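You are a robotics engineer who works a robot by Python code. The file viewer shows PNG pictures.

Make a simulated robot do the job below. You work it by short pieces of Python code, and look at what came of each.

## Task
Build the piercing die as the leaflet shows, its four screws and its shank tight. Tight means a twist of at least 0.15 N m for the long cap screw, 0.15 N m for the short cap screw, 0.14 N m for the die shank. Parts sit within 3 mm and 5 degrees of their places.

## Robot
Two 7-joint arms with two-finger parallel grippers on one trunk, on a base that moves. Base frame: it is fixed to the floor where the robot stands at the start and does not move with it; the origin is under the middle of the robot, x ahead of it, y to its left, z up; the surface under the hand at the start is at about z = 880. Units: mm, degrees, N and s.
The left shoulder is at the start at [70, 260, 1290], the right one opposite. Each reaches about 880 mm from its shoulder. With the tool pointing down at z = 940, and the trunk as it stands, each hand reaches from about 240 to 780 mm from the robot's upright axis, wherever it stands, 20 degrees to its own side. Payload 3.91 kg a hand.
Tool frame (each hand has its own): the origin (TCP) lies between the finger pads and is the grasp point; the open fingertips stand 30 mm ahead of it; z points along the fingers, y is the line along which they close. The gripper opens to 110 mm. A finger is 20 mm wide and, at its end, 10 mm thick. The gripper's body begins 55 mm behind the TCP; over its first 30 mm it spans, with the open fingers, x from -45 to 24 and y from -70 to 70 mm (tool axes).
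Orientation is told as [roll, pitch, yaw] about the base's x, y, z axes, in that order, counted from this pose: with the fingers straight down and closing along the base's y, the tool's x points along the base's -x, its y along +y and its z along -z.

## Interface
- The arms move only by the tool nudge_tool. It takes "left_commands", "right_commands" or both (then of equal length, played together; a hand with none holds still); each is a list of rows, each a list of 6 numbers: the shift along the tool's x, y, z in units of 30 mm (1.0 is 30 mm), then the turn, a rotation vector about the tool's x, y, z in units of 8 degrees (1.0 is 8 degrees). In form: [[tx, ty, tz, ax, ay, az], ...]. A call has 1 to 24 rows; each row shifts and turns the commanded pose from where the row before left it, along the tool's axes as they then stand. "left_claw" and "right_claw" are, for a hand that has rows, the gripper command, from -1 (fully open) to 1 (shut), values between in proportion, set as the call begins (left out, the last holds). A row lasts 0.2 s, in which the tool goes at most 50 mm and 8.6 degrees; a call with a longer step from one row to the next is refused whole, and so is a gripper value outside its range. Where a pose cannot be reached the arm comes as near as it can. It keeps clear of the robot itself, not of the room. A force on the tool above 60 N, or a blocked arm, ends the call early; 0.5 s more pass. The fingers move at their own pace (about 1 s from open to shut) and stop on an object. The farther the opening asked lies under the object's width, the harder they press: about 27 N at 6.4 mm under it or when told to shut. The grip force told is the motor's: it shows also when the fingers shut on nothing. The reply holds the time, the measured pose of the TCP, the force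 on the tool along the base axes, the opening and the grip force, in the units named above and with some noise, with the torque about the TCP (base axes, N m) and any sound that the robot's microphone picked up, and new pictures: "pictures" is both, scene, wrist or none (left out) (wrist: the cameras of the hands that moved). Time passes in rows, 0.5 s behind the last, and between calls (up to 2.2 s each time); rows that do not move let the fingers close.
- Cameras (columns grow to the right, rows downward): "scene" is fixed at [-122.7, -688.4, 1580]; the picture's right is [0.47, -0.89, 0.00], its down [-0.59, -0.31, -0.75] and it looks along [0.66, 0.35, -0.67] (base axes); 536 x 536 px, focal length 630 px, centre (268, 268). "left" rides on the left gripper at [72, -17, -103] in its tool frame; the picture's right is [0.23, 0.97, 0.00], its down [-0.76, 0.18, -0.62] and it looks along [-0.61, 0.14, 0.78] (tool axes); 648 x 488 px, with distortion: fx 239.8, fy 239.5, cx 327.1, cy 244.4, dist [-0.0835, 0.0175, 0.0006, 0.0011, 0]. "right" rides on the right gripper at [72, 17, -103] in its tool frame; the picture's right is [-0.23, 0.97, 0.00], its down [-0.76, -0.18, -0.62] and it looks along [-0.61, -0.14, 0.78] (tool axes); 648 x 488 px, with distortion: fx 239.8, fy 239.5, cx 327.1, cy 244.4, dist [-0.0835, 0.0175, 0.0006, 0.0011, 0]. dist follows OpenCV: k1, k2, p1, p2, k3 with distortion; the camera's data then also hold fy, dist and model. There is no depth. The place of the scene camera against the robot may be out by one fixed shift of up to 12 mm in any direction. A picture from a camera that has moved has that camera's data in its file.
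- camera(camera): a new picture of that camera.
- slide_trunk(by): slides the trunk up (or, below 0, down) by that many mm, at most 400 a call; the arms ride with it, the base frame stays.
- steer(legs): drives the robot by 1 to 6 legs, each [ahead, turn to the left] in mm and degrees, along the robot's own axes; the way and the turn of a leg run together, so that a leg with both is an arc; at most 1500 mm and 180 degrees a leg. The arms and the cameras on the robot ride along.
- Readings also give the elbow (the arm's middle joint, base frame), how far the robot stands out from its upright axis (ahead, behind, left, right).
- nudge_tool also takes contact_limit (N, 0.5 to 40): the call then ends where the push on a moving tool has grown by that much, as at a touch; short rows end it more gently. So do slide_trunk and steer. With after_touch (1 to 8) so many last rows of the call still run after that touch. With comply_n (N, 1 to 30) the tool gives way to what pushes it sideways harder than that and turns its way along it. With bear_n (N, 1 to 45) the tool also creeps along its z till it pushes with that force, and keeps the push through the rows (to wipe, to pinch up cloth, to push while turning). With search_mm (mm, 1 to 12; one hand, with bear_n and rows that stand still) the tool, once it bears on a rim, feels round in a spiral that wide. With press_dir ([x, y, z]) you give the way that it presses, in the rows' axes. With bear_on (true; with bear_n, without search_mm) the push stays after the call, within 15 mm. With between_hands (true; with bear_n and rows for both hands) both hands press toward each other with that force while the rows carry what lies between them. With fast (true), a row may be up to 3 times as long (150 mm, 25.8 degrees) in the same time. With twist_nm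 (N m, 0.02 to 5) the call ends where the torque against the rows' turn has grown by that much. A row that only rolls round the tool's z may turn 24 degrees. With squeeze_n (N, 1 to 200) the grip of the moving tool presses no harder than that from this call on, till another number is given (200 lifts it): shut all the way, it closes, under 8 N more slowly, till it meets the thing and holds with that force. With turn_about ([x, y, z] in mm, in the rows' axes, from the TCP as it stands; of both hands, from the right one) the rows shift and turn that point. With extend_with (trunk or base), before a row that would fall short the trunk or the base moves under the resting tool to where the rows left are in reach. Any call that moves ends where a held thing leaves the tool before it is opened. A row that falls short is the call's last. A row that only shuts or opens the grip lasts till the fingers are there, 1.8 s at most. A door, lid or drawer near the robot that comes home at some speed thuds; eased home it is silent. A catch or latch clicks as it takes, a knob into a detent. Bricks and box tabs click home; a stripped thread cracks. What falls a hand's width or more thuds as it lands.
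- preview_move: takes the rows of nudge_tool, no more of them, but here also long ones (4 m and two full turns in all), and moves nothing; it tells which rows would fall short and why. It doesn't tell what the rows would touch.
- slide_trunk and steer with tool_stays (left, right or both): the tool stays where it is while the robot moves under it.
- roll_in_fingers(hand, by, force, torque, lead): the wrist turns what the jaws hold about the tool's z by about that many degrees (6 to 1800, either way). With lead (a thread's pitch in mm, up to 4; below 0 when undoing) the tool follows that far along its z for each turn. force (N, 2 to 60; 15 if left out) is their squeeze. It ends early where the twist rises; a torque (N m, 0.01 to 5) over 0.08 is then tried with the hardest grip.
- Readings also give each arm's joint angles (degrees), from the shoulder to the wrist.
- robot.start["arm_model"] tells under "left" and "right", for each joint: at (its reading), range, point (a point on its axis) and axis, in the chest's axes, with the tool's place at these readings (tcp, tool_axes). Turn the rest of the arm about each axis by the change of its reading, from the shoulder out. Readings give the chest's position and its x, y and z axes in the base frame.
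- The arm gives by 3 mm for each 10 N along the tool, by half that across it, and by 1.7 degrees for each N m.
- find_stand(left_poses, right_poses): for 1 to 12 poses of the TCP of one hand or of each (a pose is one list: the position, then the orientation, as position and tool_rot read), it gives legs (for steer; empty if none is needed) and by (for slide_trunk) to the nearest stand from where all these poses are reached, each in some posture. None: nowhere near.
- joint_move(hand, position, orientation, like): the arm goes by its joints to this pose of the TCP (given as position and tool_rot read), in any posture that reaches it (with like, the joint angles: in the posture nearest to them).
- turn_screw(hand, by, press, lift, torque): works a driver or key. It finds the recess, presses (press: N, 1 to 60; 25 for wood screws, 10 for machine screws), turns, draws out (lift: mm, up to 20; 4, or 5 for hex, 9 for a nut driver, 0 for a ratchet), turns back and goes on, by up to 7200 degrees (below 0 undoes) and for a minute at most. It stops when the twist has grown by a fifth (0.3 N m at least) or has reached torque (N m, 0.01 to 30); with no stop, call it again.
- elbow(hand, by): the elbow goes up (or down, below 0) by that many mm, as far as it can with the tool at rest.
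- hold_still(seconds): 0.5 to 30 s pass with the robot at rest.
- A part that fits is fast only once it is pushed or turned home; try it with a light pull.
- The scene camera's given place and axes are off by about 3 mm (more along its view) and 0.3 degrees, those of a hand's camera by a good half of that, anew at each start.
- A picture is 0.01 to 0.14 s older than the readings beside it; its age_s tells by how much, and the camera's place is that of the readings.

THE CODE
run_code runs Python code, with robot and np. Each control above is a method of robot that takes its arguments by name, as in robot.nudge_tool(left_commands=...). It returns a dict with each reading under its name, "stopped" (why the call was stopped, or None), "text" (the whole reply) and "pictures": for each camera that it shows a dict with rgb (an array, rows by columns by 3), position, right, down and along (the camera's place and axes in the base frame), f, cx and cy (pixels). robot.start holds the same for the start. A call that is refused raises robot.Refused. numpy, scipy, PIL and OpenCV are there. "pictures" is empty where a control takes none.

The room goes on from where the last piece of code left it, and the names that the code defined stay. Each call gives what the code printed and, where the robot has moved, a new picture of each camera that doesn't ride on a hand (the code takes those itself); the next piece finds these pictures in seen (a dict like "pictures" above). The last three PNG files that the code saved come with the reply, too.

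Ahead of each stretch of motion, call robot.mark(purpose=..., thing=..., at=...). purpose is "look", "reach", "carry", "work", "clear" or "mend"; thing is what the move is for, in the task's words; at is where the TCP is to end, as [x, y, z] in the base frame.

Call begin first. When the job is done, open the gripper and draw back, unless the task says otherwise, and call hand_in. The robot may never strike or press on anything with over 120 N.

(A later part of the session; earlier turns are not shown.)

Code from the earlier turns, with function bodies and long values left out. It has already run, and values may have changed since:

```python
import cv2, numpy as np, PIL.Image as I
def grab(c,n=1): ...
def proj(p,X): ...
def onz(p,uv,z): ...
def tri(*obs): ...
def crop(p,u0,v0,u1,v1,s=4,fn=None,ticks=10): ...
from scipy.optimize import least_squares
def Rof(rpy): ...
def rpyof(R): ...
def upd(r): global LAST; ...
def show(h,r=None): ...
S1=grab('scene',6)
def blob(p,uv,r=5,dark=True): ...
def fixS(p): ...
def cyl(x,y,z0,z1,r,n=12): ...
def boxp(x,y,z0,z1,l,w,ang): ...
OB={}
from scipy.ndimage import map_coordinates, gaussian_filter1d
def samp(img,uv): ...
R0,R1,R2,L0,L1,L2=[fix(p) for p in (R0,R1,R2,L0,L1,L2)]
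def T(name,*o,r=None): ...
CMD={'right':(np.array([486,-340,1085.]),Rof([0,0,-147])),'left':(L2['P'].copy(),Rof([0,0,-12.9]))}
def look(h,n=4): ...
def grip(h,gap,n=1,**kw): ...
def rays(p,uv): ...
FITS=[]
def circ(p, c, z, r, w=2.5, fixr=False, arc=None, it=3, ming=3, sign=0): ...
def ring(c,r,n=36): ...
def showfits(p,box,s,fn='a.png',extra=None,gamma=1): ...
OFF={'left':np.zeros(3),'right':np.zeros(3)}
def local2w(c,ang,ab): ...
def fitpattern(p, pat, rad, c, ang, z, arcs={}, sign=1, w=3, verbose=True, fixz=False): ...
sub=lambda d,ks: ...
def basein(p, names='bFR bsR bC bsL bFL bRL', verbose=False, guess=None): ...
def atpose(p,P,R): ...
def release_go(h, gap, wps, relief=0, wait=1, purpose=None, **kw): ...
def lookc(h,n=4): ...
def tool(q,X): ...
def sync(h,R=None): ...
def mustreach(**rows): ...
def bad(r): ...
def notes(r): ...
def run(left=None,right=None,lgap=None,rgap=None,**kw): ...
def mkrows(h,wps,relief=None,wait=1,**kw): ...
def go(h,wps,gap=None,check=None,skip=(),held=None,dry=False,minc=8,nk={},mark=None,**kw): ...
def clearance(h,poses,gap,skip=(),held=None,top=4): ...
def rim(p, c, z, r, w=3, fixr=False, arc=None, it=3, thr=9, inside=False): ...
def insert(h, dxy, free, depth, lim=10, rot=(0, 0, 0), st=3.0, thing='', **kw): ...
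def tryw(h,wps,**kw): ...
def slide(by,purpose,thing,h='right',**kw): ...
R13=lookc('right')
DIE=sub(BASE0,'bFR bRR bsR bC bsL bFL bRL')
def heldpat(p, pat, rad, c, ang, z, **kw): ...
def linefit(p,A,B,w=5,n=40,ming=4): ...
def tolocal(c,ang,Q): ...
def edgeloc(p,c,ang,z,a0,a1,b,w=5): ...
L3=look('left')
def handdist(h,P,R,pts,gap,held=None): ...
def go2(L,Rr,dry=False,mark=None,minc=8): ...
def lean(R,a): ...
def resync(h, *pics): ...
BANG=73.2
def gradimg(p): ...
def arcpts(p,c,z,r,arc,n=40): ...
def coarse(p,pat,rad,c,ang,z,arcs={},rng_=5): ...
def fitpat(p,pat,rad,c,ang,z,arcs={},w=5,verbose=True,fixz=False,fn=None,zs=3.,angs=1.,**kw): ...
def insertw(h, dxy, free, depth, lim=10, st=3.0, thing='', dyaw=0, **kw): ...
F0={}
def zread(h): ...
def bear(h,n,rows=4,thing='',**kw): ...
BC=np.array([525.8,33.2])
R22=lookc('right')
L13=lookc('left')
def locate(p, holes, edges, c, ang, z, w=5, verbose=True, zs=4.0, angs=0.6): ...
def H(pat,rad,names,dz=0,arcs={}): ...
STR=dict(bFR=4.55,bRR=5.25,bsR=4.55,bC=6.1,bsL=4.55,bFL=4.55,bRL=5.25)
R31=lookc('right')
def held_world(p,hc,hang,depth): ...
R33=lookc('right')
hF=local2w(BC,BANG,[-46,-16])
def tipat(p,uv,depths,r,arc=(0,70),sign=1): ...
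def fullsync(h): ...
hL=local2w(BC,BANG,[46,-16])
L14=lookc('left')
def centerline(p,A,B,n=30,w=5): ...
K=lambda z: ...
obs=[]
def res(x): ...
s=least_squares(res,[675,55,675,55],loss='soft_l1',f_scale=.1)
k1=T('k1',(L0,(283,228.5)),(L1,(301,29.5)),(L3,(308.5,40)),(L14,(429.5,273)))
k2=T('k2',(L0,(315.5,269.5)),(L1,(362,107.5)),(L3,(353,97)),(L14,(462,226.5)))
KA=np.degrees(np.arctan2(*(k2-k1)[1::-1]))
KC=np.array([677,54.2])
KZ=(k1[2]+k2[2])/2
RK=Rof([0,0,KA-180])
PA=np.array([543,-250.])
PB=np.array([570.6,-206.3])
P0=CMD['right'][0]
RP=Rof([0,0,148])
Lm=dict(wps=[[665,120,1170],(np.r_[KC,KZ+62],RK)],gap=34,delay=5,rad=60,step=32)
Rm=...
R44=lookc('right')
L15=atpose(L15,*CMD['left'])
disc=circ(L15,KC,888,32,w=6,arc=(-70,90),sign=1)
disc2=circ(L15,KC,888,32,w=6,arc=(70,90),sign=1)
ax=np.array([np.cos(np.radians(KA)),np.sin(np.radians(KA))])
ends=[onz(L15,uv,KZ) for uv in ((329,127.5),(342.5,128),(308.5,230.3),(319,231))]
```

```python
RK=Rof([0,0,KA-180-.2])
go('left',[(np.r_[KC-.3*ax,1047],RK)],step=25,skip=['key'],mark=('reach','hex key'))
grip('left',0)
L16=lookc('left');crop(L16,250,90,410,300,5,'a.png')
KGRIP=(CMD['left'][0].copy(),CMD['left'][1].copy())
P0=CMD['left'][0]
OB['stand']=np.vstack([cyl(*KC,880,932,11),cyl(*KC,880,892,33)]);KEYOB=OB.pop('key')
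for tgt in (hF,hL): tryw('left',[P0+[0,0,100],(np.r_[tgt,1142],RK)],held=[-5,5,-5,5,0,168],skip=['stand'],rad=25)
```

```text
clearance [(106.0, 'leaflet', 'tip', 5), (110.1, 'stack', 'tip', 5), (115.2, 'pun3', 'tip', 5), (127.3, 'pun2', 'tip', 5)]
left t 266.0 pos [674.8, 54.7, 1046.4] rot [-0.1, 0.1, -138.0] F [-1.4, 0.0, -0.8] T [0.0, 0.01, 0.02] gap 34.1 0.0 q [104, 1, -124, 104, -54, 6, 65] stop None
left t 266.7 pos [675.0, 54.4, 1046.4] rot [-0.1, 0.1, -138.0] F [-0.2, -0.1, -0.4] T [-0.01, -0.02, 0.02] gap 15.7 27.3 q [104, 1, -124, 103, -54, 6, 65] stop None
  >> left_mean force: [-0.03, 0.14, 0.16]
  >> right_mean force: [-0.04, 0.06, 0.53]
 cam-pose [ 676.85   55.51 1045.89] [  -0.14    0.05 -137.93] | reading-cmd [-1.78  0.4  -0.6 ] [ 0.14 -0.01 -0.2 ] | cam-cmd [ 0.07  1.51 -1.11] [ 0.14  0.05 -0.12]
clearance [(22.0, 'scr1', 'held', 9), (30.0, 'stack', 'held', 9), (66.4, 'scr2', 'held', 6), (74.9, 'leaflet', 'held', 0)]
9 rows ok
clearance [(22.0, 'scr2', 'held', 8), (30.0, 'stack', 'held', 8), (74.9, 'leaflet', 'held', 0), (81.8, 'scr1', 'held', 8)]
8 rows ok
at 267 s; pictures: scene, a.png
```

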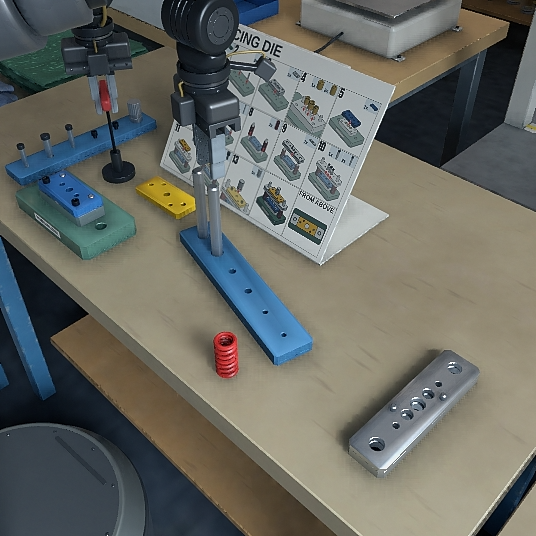

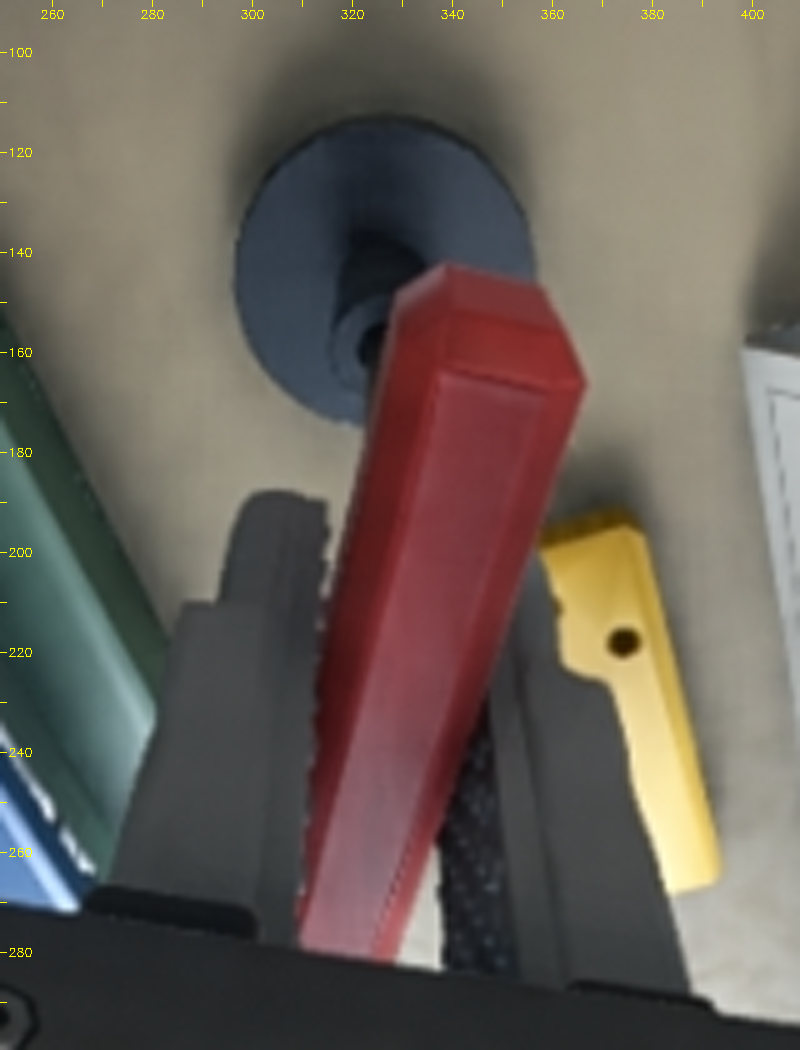

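```python
FITS.clear()
disc=circ(L16,KC,888,32.5,w=5,arc=(-60,90),sign=1);disc2=circ(L16,KC,888,32.5,w=5,arc=(60,90),sign=1);print(disc,disc2,tool(L16,disc),tool(L16,disc2))
go('left',[P0+[0,0,100],(np.r_[hL,1140],RK)],held=[-5,5,-5,5,0,168],skip=['stand'],rad=25,step=32,mark=('carry','hex key'))
L17=lookc('left');S2=fixS(grab('scene',6));R45=lookc('right')
crop(L17,250,90,410,220,6,'a.png');crop(S2,0,60,140,260,5,'b.png');crop(R45,100,150,300,300,5,'c.png')
```

```text
[677.21  54.42 888.    31.95   0.11  37.  ] [677.27  52.8  888.    33.26   0.18  50.  ] [  0.39   0.31 159.  ] [ -0.65   1.55 159.  ]
clearance [(20.0, 'scr2', 'held', 10), (28.0, 'stack', 'held', 10), (74.9, 'leaflet', 'held', 0), (81.3, 'scr1', 'held', 10)]
left t 269.1 pos [523.6, 80.9, 1139.8] rot [0.0, 0.1, -138.0] F [0.6, 0.5, 0.5] T [-0.01, -0.02, 0.01] gap 15.7 27.1 q [117, -3, -110, 136, -56, 4, 100] stop None
 cam-pose [ 523.78   82.48 1139.55] [  -0.17    0.08 -137.8 ] | reading-cmd [-0.18 -0.96 -0.2 ] [ 0.07 -0.07 -0.2 ] | cam-cmd [-0.    0.62 -0.45] [0.18 0.05 0.  ]
 cam-pose [ 541.68 -251.36 1088.96] [  0.08   0.1  148.07] | reading-cmd [1.4 0.6 0. ] [-0.14 -0.03  0.1 ] | cam-cmd [-1.32 -1.36 -1.04] [-0.11 -0.04  0.07]
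at 269 s; pictures: scene, a.png, b.png, c.png
```

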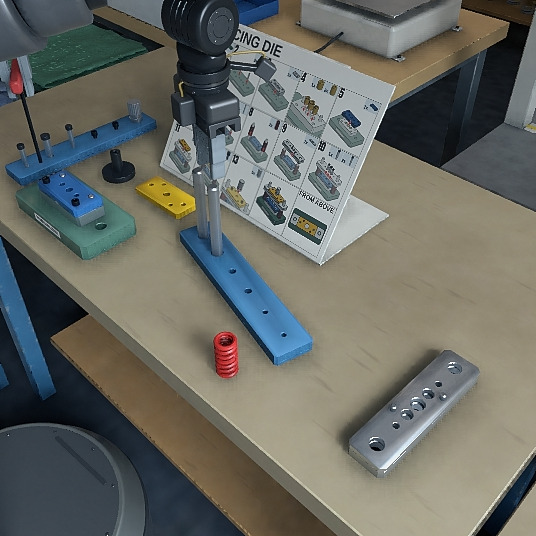

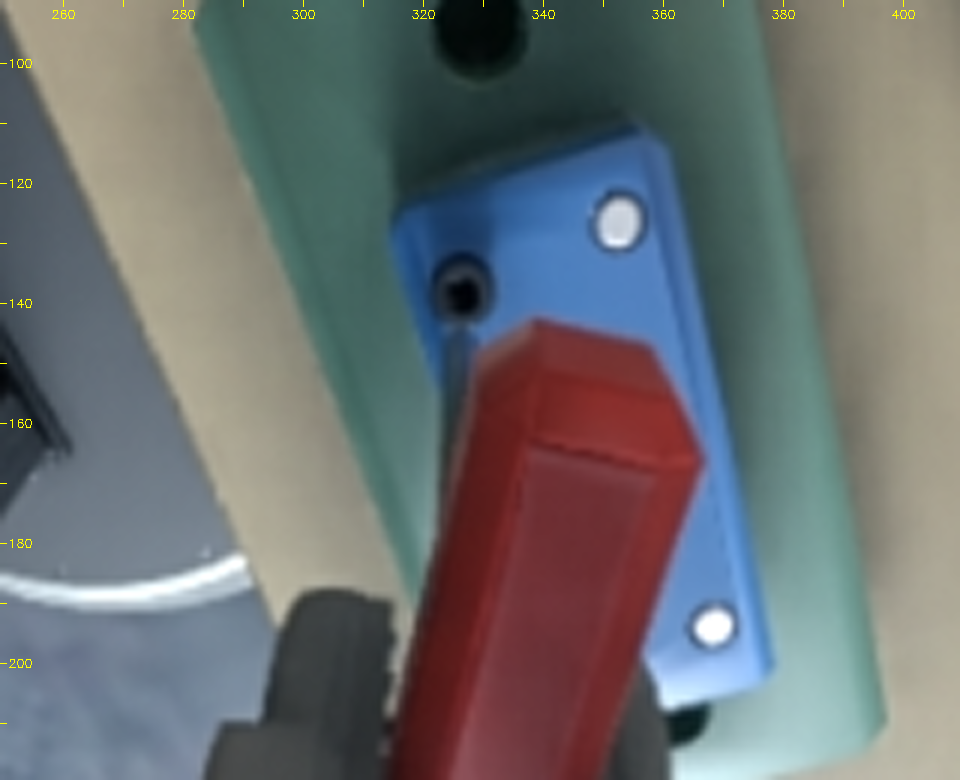

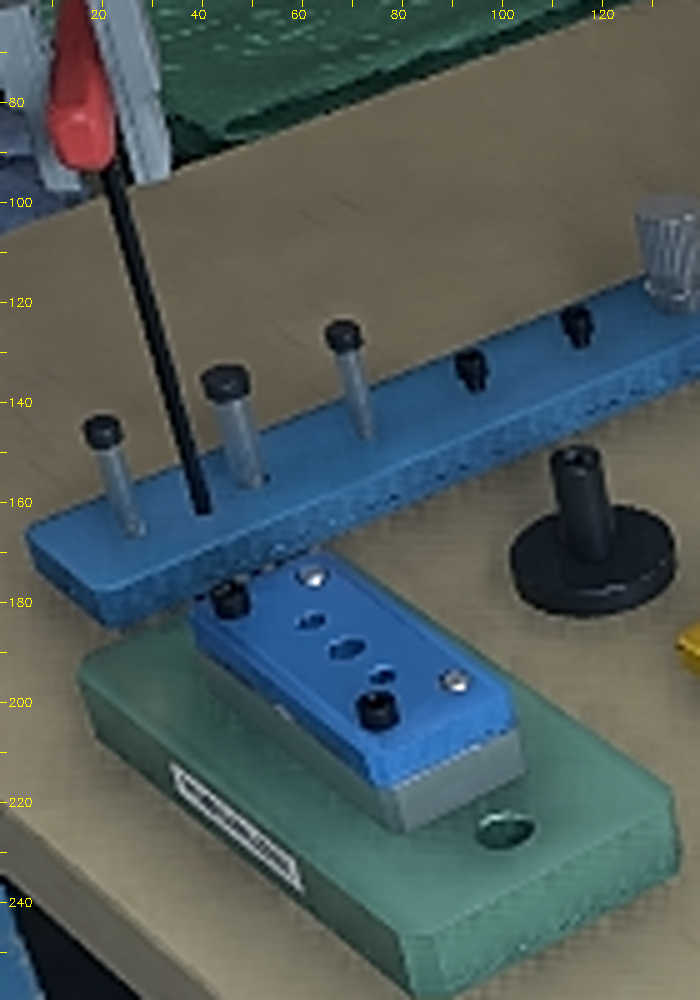

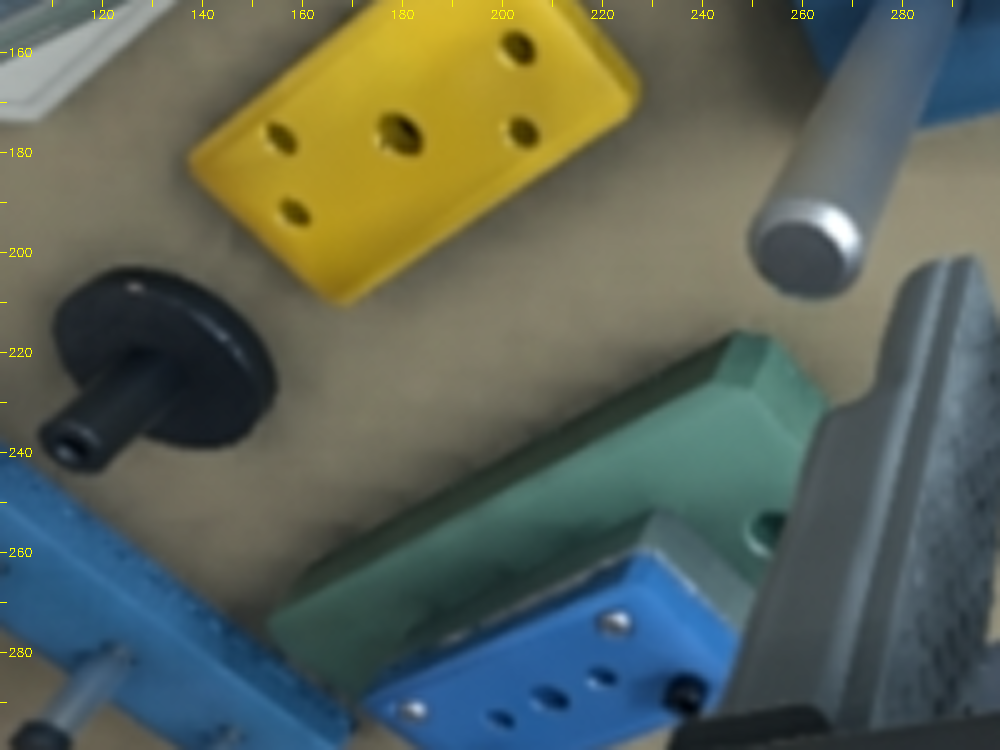

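```python
FITS.clear()
hd=circ(L17,hL,951,6.4,w=3,sign=1);print('head',hd,tool(L17,hd))
so=circ(L17,hd,951,3.2,w=1.5,sign=1);print('socket',so)
d1=rim(L17,local2w(BC,BANG,[48,16]),942.5,6,w=3);d2=rim(L17,local2w(BC,BANG,[-43,16]),942.5,6,w=3);print(d1,d2,np.linalg.norm(d1[:2]-d2[:2]))
def localS(S,pts):
    def f(s):
        q=dict(S);q['position']=S['position']+s; return np.r_[np.concatenate([proj(q,X[:3])-uv for X,uv in pts]),s*.02]
    s=least_squares(f,np.zeros(3)); q=dict(S);q['position']=S['position']+s.x; print('scene res',s.fun[:-3]); return q
crop(S2,25,150,105,210,12,'b.png')
S2l=localS(S2,[(np.r_[hd[:2],947],blob(S2,(45.5,179.2),6.5)),(np.r_[d1[:2],943.5],(62,174.8)),(np.r_[d2[:2],943.5],(90.4,195.6))])
X,e=tri((L17,(326.2,146.3)),(S2l,(39.9,160.9)));print(X,e,tool(L17,X),X-hd[:3])
showfits(L17,(310,120,345,160),20,gamma=.7)
```

```text
head [525.2   82.82 951.     5.95   0.19  60.  ] [  1.4    0.52 189.  ]
socket [523.77  80.61 951.     3.27   0.1   60.  ]
[555.48  73.27 942.5    6.16   0.13  60.  ] [528.13 -13.65 942.5    6.54   0.31  60.  ] 91.12522234089599
scene res [ 0.12  0.33 -0.12 -0.34 -0.01  0.  ]
[524.34  82.31 986.23] [0.06, 0.06] [  0.48   0.26 153.77] [-0.86 -0.51 35.23]
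at 269 s; pictures: b.png, a.png
```

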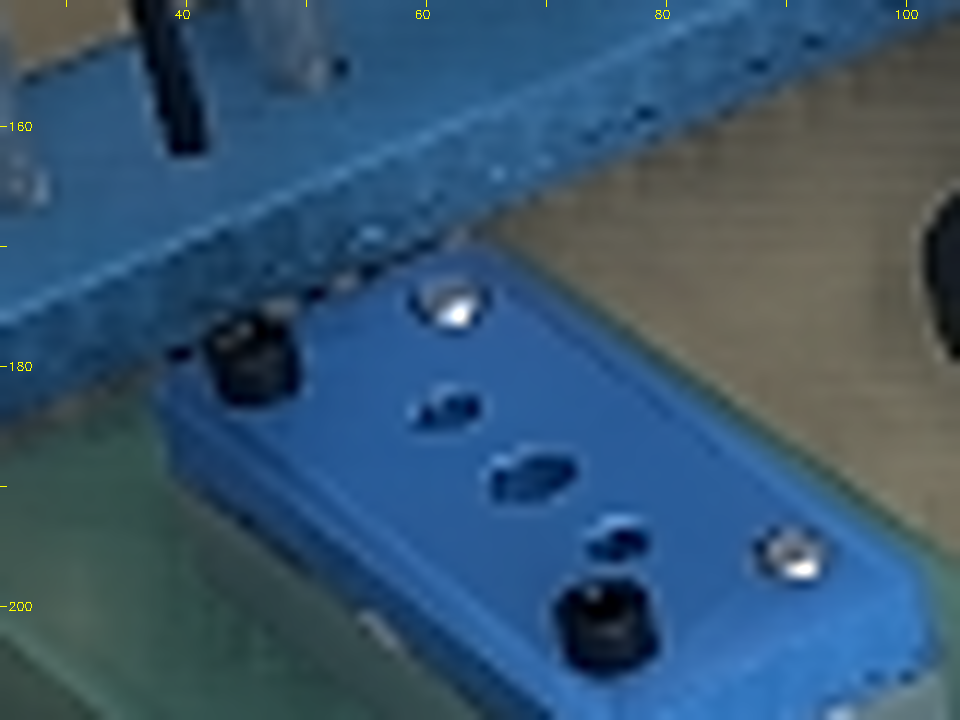

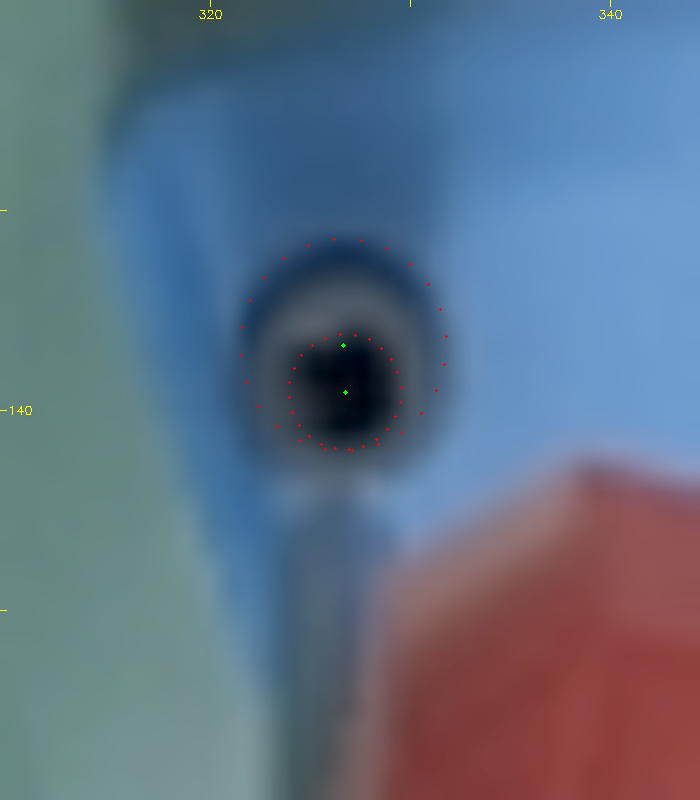

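```python
KTIP=np.array([-.2,.2,155.])
P,R=CMD['left']; go('left',[(P+[.3,-.6,-28],R)],step=20,mark=('carry','hex key'))
robot.mark(purpose='work',thing='long cap screw',at=(CMD['left'][0]-[0,0,11]).round(1).tolist())
r=upd(robot.turn_screw(hand='left',by=900,press=10,lift=5,torque=0.35))
show('left');notes(r)
L18=look('left');print(L18['P'],rpyof(L18['R']));crop(L18,250,90,410,220,6,'a.png');crop(fixS(grab('scene',4)),0,100,140,260,6,'b.png')
```

```text
clearance [(130.0, 'scr2', 'tip', 3), (138.0, 'stack', 'tip', 3), (146.7, 'scr1', 'tip', 3), (184.7, 'pun1', 'tip', 3)]
left t 270.2 pos [523.0, 81.0, 1113.3] rot [0.0, 0.1, -138.0] F [-0.3, 0.7, 0.3] T [0.03, 0.03, -0.01] gap 15.7 26.8 q [113, -4, -113, 135, -57, 0, 99] stop None
left t 327.6 pos [524.1, 80.7, 1101.5] rot [0.3, 0.0, 1.3] F [0.5, -0.7, 0.5] T [0.01, -0.02, 0.01] gap 15.7 26.9 q [102, -2, -104, 134, -71, -1, -122] stop the twist has grown
  >> turned: 381.0
  >> stopped: the twist has grown
[ 525.74   81.4  1101.16] [0.31 0.03 1.49]
at 328 s; pictures: scene, a.png, b.png
```

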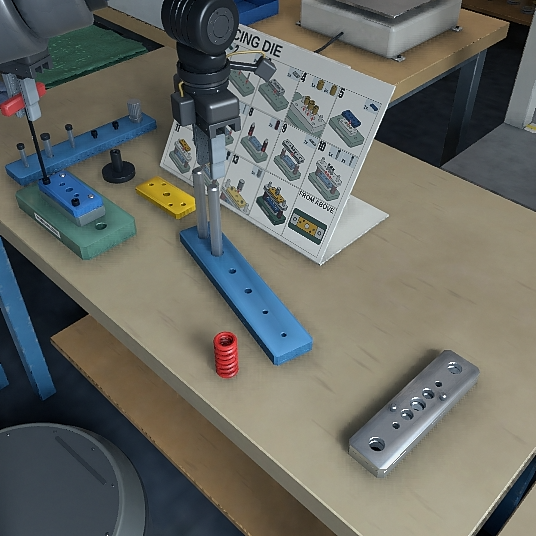

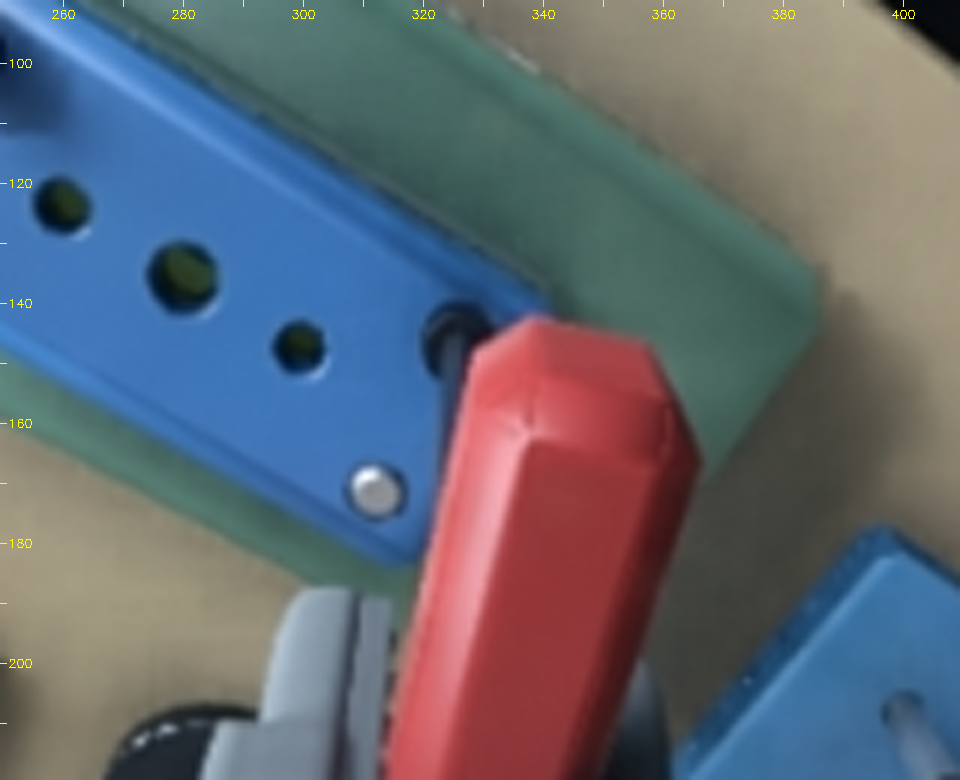

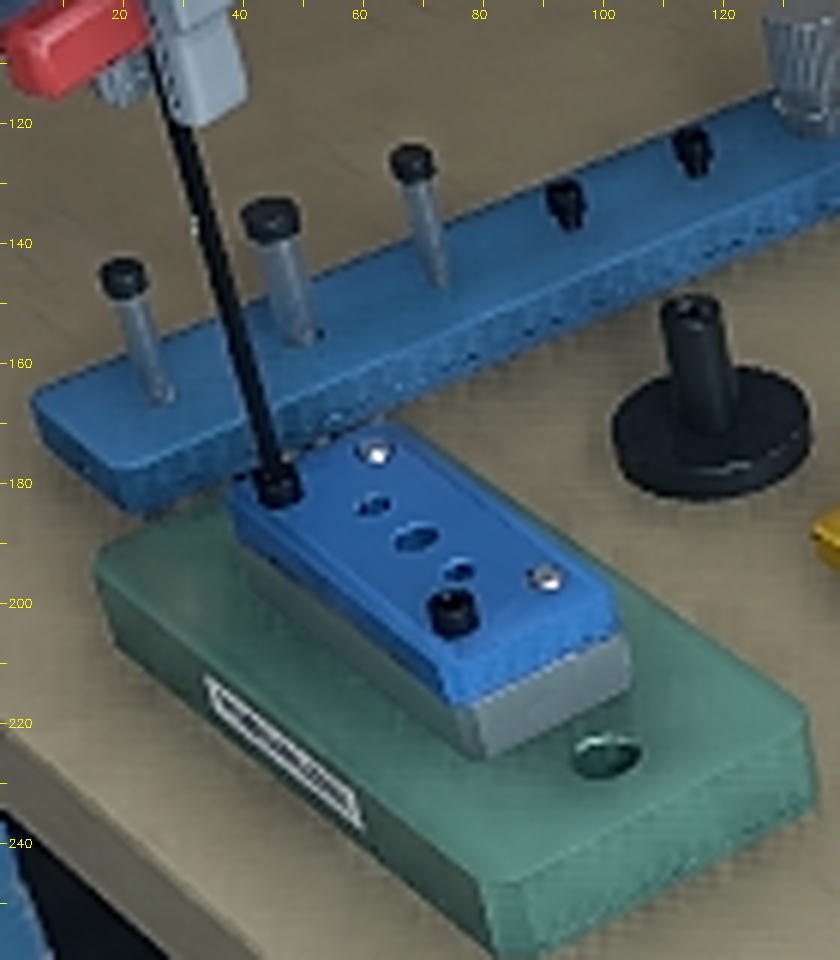

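```python
fullsync('left');P0=CMD['left'][0];RK2=Rof([0,0,-197])
go('left',[P0+[0,0,26],(np.r_[hF+[.4,-1],1125],RK2)],turn=161.6,rotspan=(.16,1),rad=10,step=20,mark=('carry','hex key'))
L19=lookc('left')
FITS.clear()
so=circ(L19,hF,950.5,3.2,w=4,sign=1);print('socket',so,tool(L19,so))
d1=rim(L19,local2w(BC,BANG,[48,16]),942.5,6,w=3);d2=rim(L19,local2w(BC,BANG,[-43,16]),942.5,6,w=3);print(d1,d2,d2[:2]+local2w([0,0],72.6,[-3,-32]))
cur=L19['P']+L19['R']@KTIP;print(cur)
showfits(L19,(300,110,360,170),14,gamma=.7,extra=proj(L19,ring(cur,3.2,12)))
```

```text
clearance [(119.3, 'scr2', 'tip', 0), (127.2, 'stack', 'tip', 0), (136.0, 'scr1', 'tip', 0), (172.5, 'pun1', 'tip', 0)]
left t 332.5 pos [497.8, -7.6, 1125.2] rot [-0.1, 0.1, 162.8] F [-0.7, 0.3, -0.5] T [0.01, 0.02, 0.0] gap 15.7 27.3 q [106, -14, -100, 120, -70, 6, 40] stop None
 cam-pose [ 498.31   -7.78 1124.72] [ -0.09   0.04 162.88] | reading-cmd [ 0.21 -0.39  0.2 ] [ 0.07 -0.12 -0.2 ] | cam-cmd [ 0.72 -0.57 -0.28] [ 0.07 -0.07 -0.12]
socket [499.33  -6.25 950.5    4.71   0.35  57.  ] [  1.16  -1.14 174.5 ]
[553.82  75.86 942.5    5.82   0.12  60.  ] [526.71 -11.42 942.5    6.23   0.1   60.  ] [495.27  -4.71]
[497.6   -7.16 970.  ]
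at 333 s; pictures: scene, a.png
```

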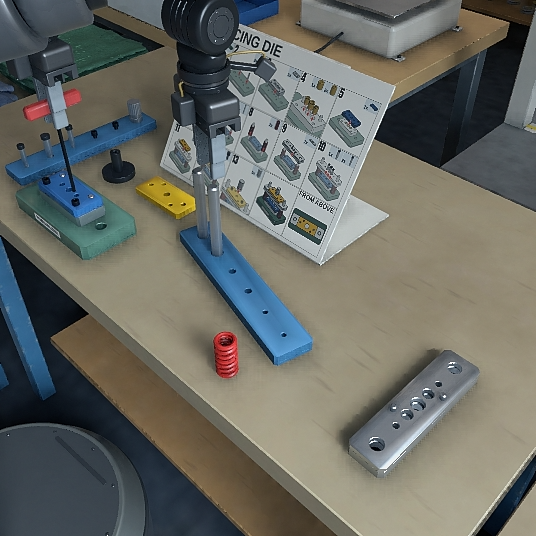

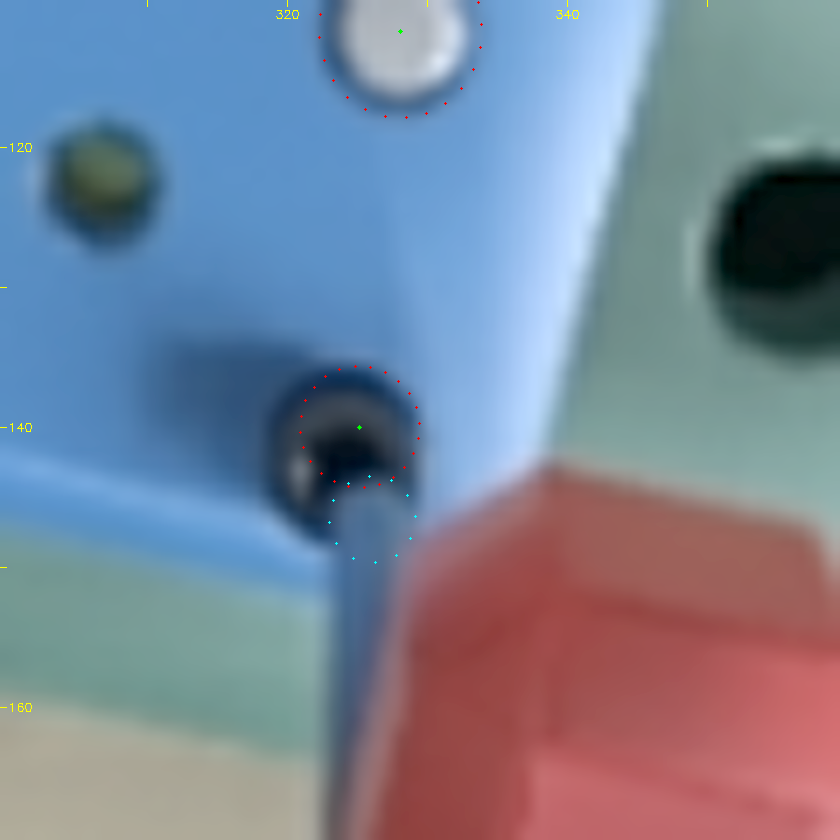

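```python
so=onz(L19,(324,143),950.5);print(so)
KTIP=np.array([-.7,.2,155.]);cur=L19['P']+L19['R']@KTIP
d=(so[:2]+[495.27,-4.71])/2-cur[:2];print(d)
P,R=CMD['left']; go('left',[(P+[d[0],d[1],-13],R)],step=20,mark=('carry','hex key'))
robot.mark(purpose='work',thing='long cap screw',at=(CMD['left'][0]-[0,0,11]).round(1).tolist())
r=upd(robot.turn_screw(hand='left',by=900,press=10,lift=5,torque=0.35))
show('left');notes(r)
L20=look('left');print(L20['P'],rpyof(L20['R']));crop(L20,250,90,410,220,6,'a.png')
```

```text
[496.16  -4.71 950.5 ]
[-1.4  2.3]
clearance [(130.0, 'scr1', 'tip', 1), (138.0, 'stack', 'tip', 1), (146.2, 'scr2', 'tip', 1), (188.0, 'pilB', 'wrist', 1)]
left t 333.3 pos [495.8, -5.6, 1112.2] rot [-0.1, 0.1, 162.6] F [-0.2, -0.5, 0.0] T [-0.01, -0.02, 0.0] gap 15.7 27.0 q [104, -14, -102, 120, -70, 4, 40] stop None
left t 380.3 pos [495.7, -5.4, 1107.8] rot [0.2, 0.6, -170.4] F [-0.3, -0.1, 6.0] T [0.04, -0.05, 0.02] gap 15.7 27.1 q [103, -14, -102, 121, -71, 3, 67] stop the bit has found no recess
  >> left_mean force: [-0.07, 0.09, 3.84]
  >> right_mean force: [0.08, 0.07, -0.14]
  >> turned: 0.0
  >> stopped: the bit has found no recess
[ 496.61   -4.36 1107.02] [   0.16    0.66 -170.3 ]
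at 380 s; pictures: scene, a.png
```

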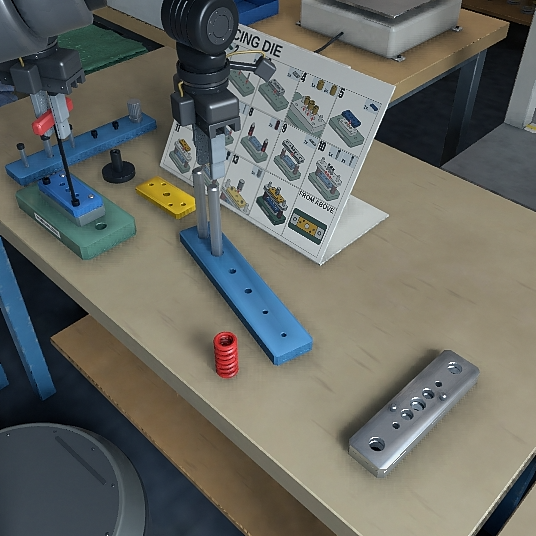

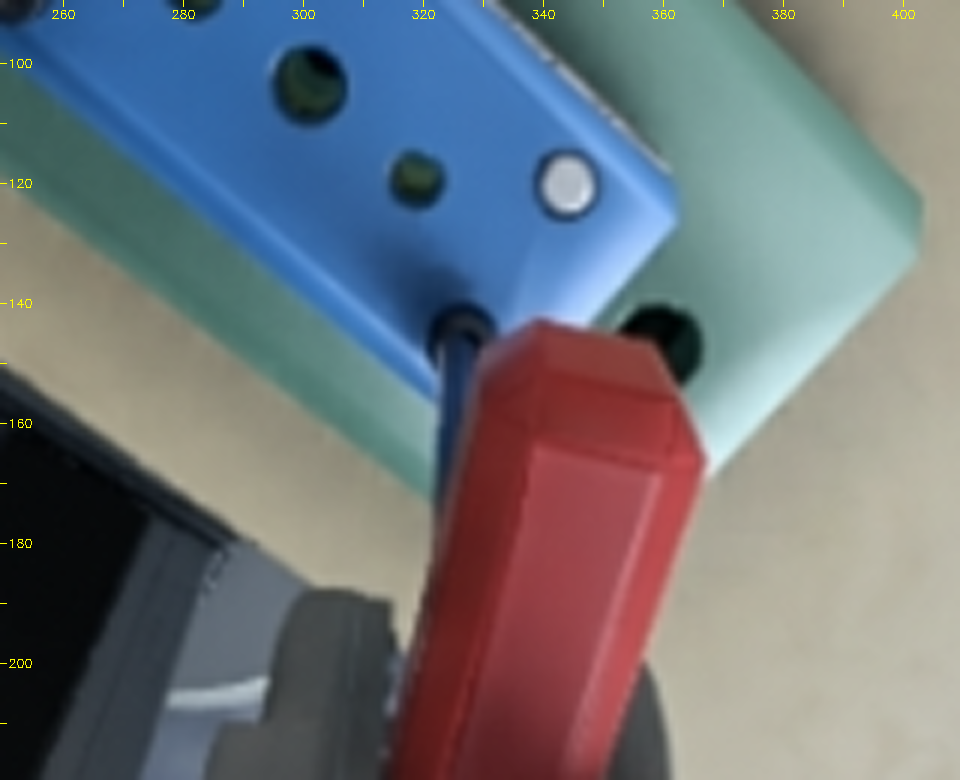

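```python
fullsync('left');L20=lookc('left',8)
FITS.clear()
holes={**H(DIE,STR,'bsR bC bsL',-.5),**H(DIE,dict(bRR=6,bRL=6),'bRR bRL',0)}
c,ang,z=locate(L20,holes,[],BC,72.6,942.5,angs=2)
hp=local2w(c,ang,[-46,-16]);cur=L20['P']+L20['R']@KTIP;print(hp,cur,hp-cur[:2],cur[2]-z)
ft=circ(L20,hp,z+1,6.5,w=2,arc=(0,75),sign=1,fixr=True);print('foot',ft)
showfits(L20,(312,132,342,162),30,gamma=.6,extra=np.vstack([proj(L20,ring(cur,3.2,12)),proj(L20,ring(np.r_[hp,z+8.5],6.3,24))]))
S3=fixS(grab('scene',8));crop(S3,55,180,95,220,20,'b.png')
R46=lookc('right',8);crop(R46,215,265,260,300,20,'c.png')
```

```text
cam-pose [ 496.61   -4.36 1107.02] [   0.16    0.66 -170.3 ] | reading-cmd [-0.46 -0.52  0.39] [-0.02  0.03 -0.05] | cam-cmd [ 0.46  0.52 -0.39] [ 0.02 -0.03  0.05]
located [524.66  32.65] 72.59 943.34 | bsR [0.06 0.02] r4.7 bC [-0.04 -0.08] r6.1 bsL [-0.03  0.  ] r4.7 bRR [-0.01  0.02] r6.1 bRL [0.02 0.02] r5.9 | edges []
[495.63  -6.45] [497.26  -5.39 952.41] [-1.63 -1.06] 9.077415621475666
foot [496.47  -6.68 944.34   6.5    0.    50.  ]
 cam-pose [ 541.43 -251.1  1089.21] [  0.08   0.13 148.07] | reading-cmd [ 1.3  1.8 -0.4] [-0.14 -0.03  0.1 ] | cam-cmd [-1.57 -1.1  -0.79] [-0.14 -0.07  0.07]
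at 380 s; pictures: a.png, b.png, c.png
```

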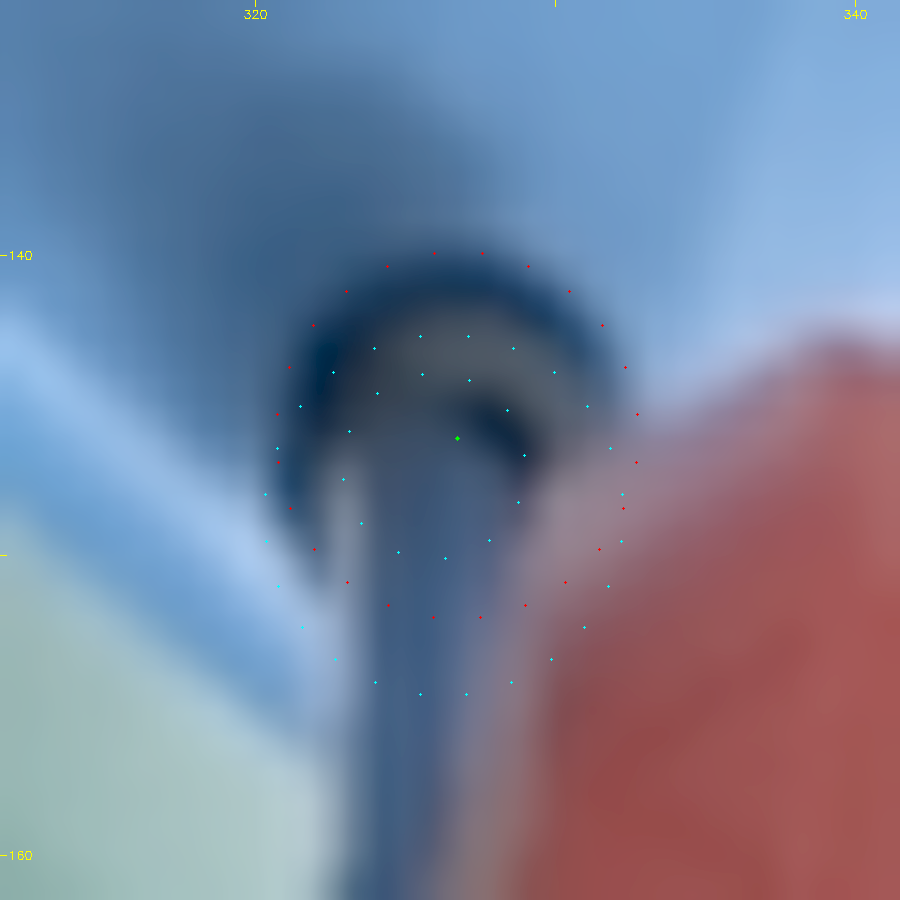

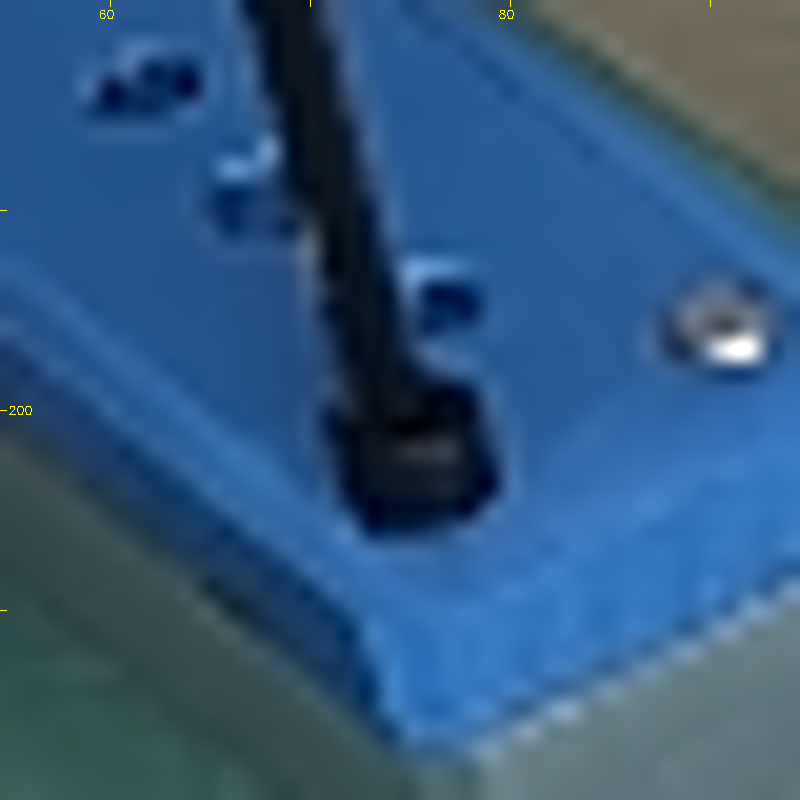

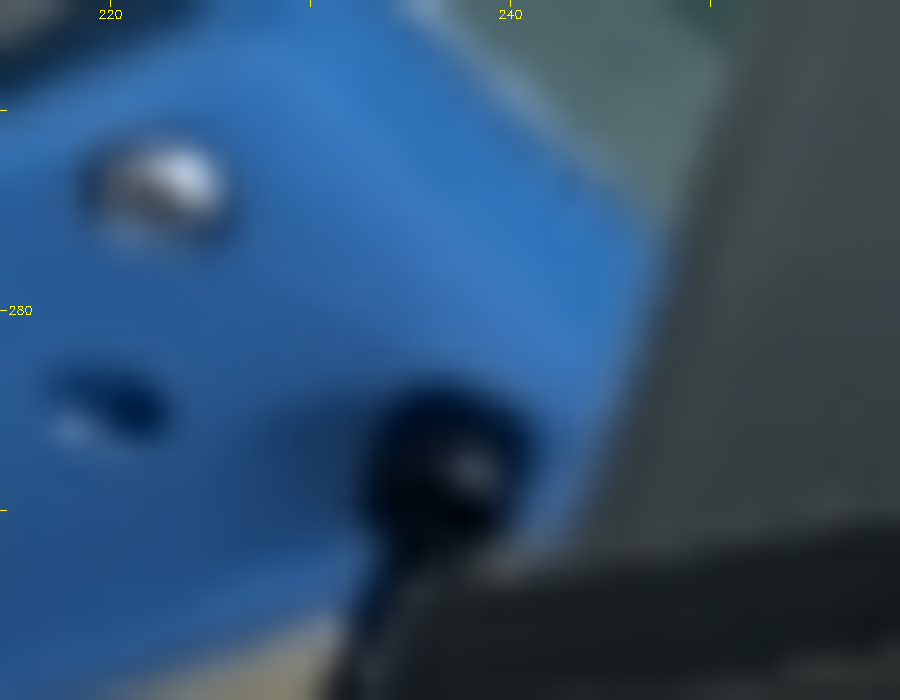

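```python
P,R=CMD['left']; tipw=P+R@np.array([-1.5,0,155.]); goal=tipw+R@[.55,.85,0]
RK3=Rof([0,0,rpyof(R)[2]])
CMD['left']=(P-[0,0,1.8],R)
go('left',[P+[0,0,2],(goal+[0,0,4.5]-RK3@[-1.5,0,155.],RK3)],step=20,rad=2,rotspan=(.4,1),mark=('mend','long cap screw'))
L21=lookc('left',8);crop(L21,312,132,342,162,30,'a.png')
```

```text
clearance [(123.6, 'scr1', 'tip', 0), (131.5, 'stack', 'tip', 0), (139.3, 'scr2', 'tip', 0), (182.6, 'pilB', 'wrist', 0)]
left t 380.9 pos [498.6, -6.8, 1111.7] rot [-0.1, -0.2, -170.4] F [-0.7, 0.0, -1.6] T [0.01, 0.03, -0.03] gap 15.7 27.1 q [103, -14, -101, 120, -71, 5, 65] stop None
 cam-pose [ 499.33   -6.86 1110.48] [  -0.13   -0.26 -170.43] | reading-cmd [-0.   -0.98 -0.21] [ 0.07  0.21 -0.05] | cam-cmd [ 0.72 -1.04 -1.43] [ 0.09  0.27 -0.08]
at 381 s; pictures: scene, a.png
```

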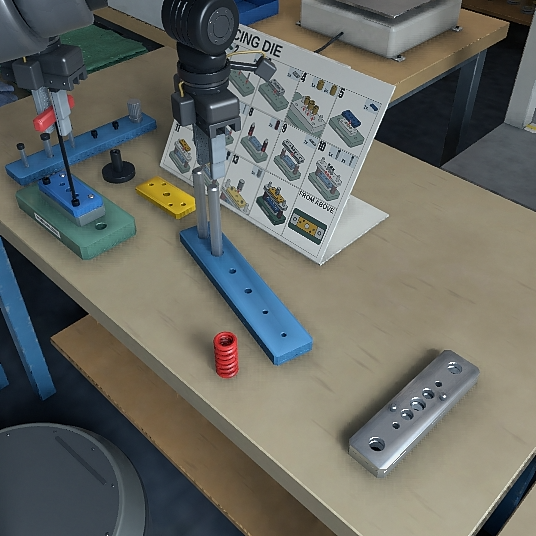

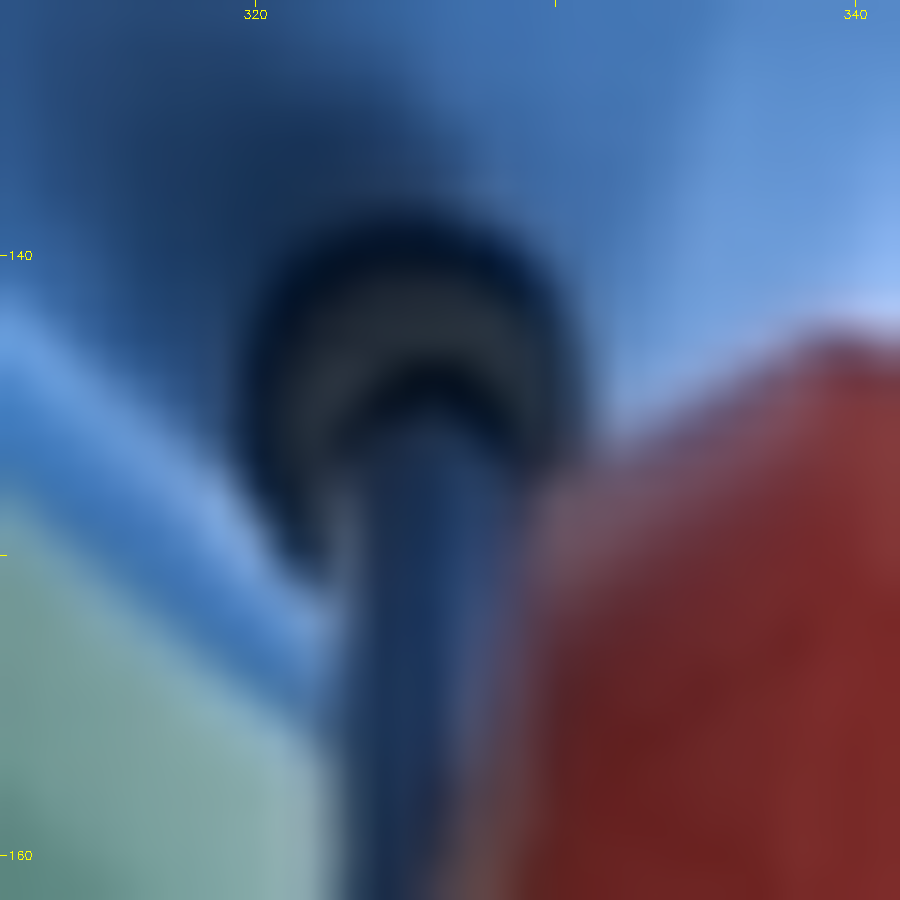

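```python
R=CMD['left'][1]; d=R@[.7,-.45,0]
F0['left']=0
r=insertw('left',d[:2],1.5,10,lim=6,st=2,thing='long cap screw')
L22=lookc('left',8);crop(L22,312,132,342,162,30,'a.png')
```

```text
left t 383.0 pos [499.1, -5.6, 1101.7] rot [-0.1, -0.3, -170.4] F [-1.2, -1.0, 0.5] T [-0.05, 0.04, 0.02] gap 15.7 27.1 q [102, -14, -102, 120, -71, 3, 65] stop stopped in row 6 (left hand): the force on the tool changed by as much as was asked; the commanded pose now lies on the row's line, as far along as the tool got
  >> stopped in row 6 (left hand): the force on the tool changed by as much as was asked; the commanded pose now lies on the row's line, as far along as the tool got
went down 9.7 of 11.5
 cam-pose [ 499.68   -5.42 1101.  ] [  -0.12   -0.34 -170.42] | reading-cmd [-0.12 -0.34 -0.47] [ 0.05  0.31 -0.05] | cam-cmd [ 0.46 -0.16 -1.17] [ 0.06  0.36 -0.07]
at 383 s; pictures: scene, a.png
```

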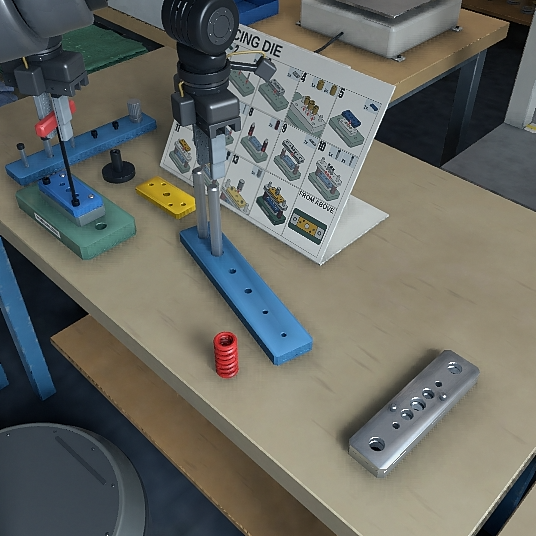

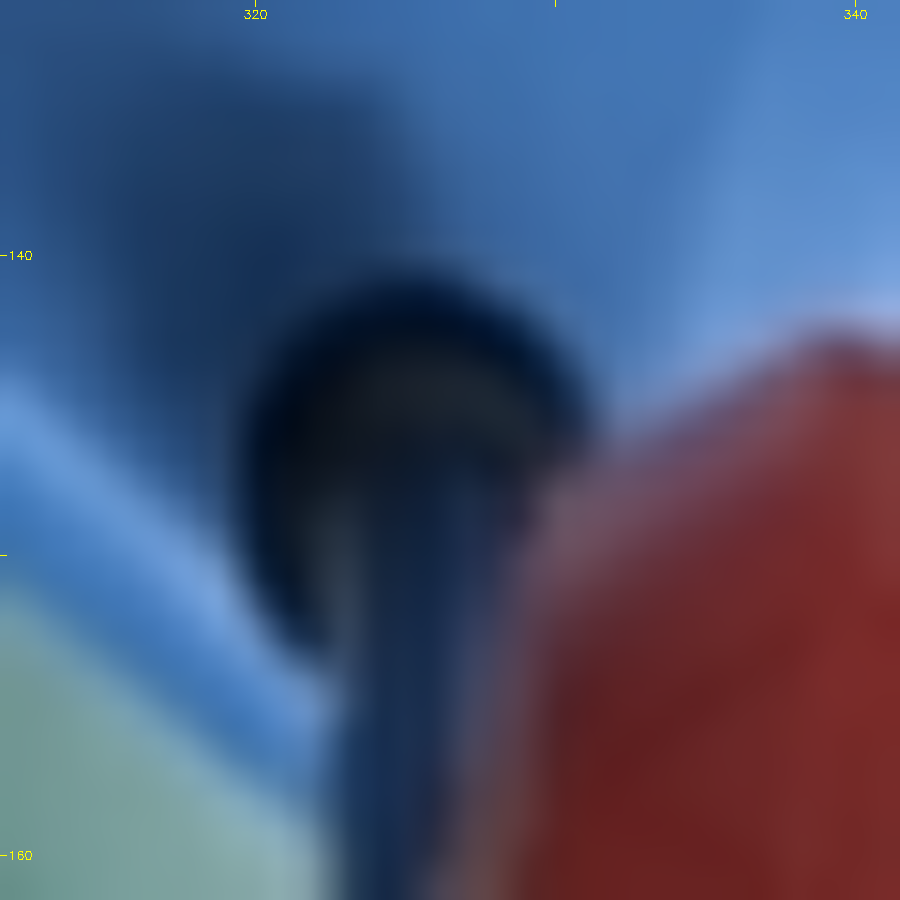

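```python
robot.mark(purpose='work',thing='long cap screw',at=(CMD['left'][0]).round(1).tolist())
r=upd(robot.turn_screw(hand='left',by=720,press=10,lift=5,torque=0.35))
show('left');notes(r)
L23=look('left');print(L23['P'],rpyof(L23['R']));crop(L23,250,90,410,220,6,'a.png')
```

```text
left t 398.3 pos [495.8, -6.9, 1101.3] rot [-0.2, -0.2, 59.4] F [0.7, 1.1, 0.4] T [0.08, -0.01, 0.02] gap 15.7 26.7 q [106, -15, -105, 120, -66, 4, -64] stop the twist has grown
  >> turned: 17.0
  >> stopped: the twist has grown
[ 497.61   -7.25 1100.94] [-0.19 -0.24 59.36]
at 398 s; pictures: scene, a.png
```

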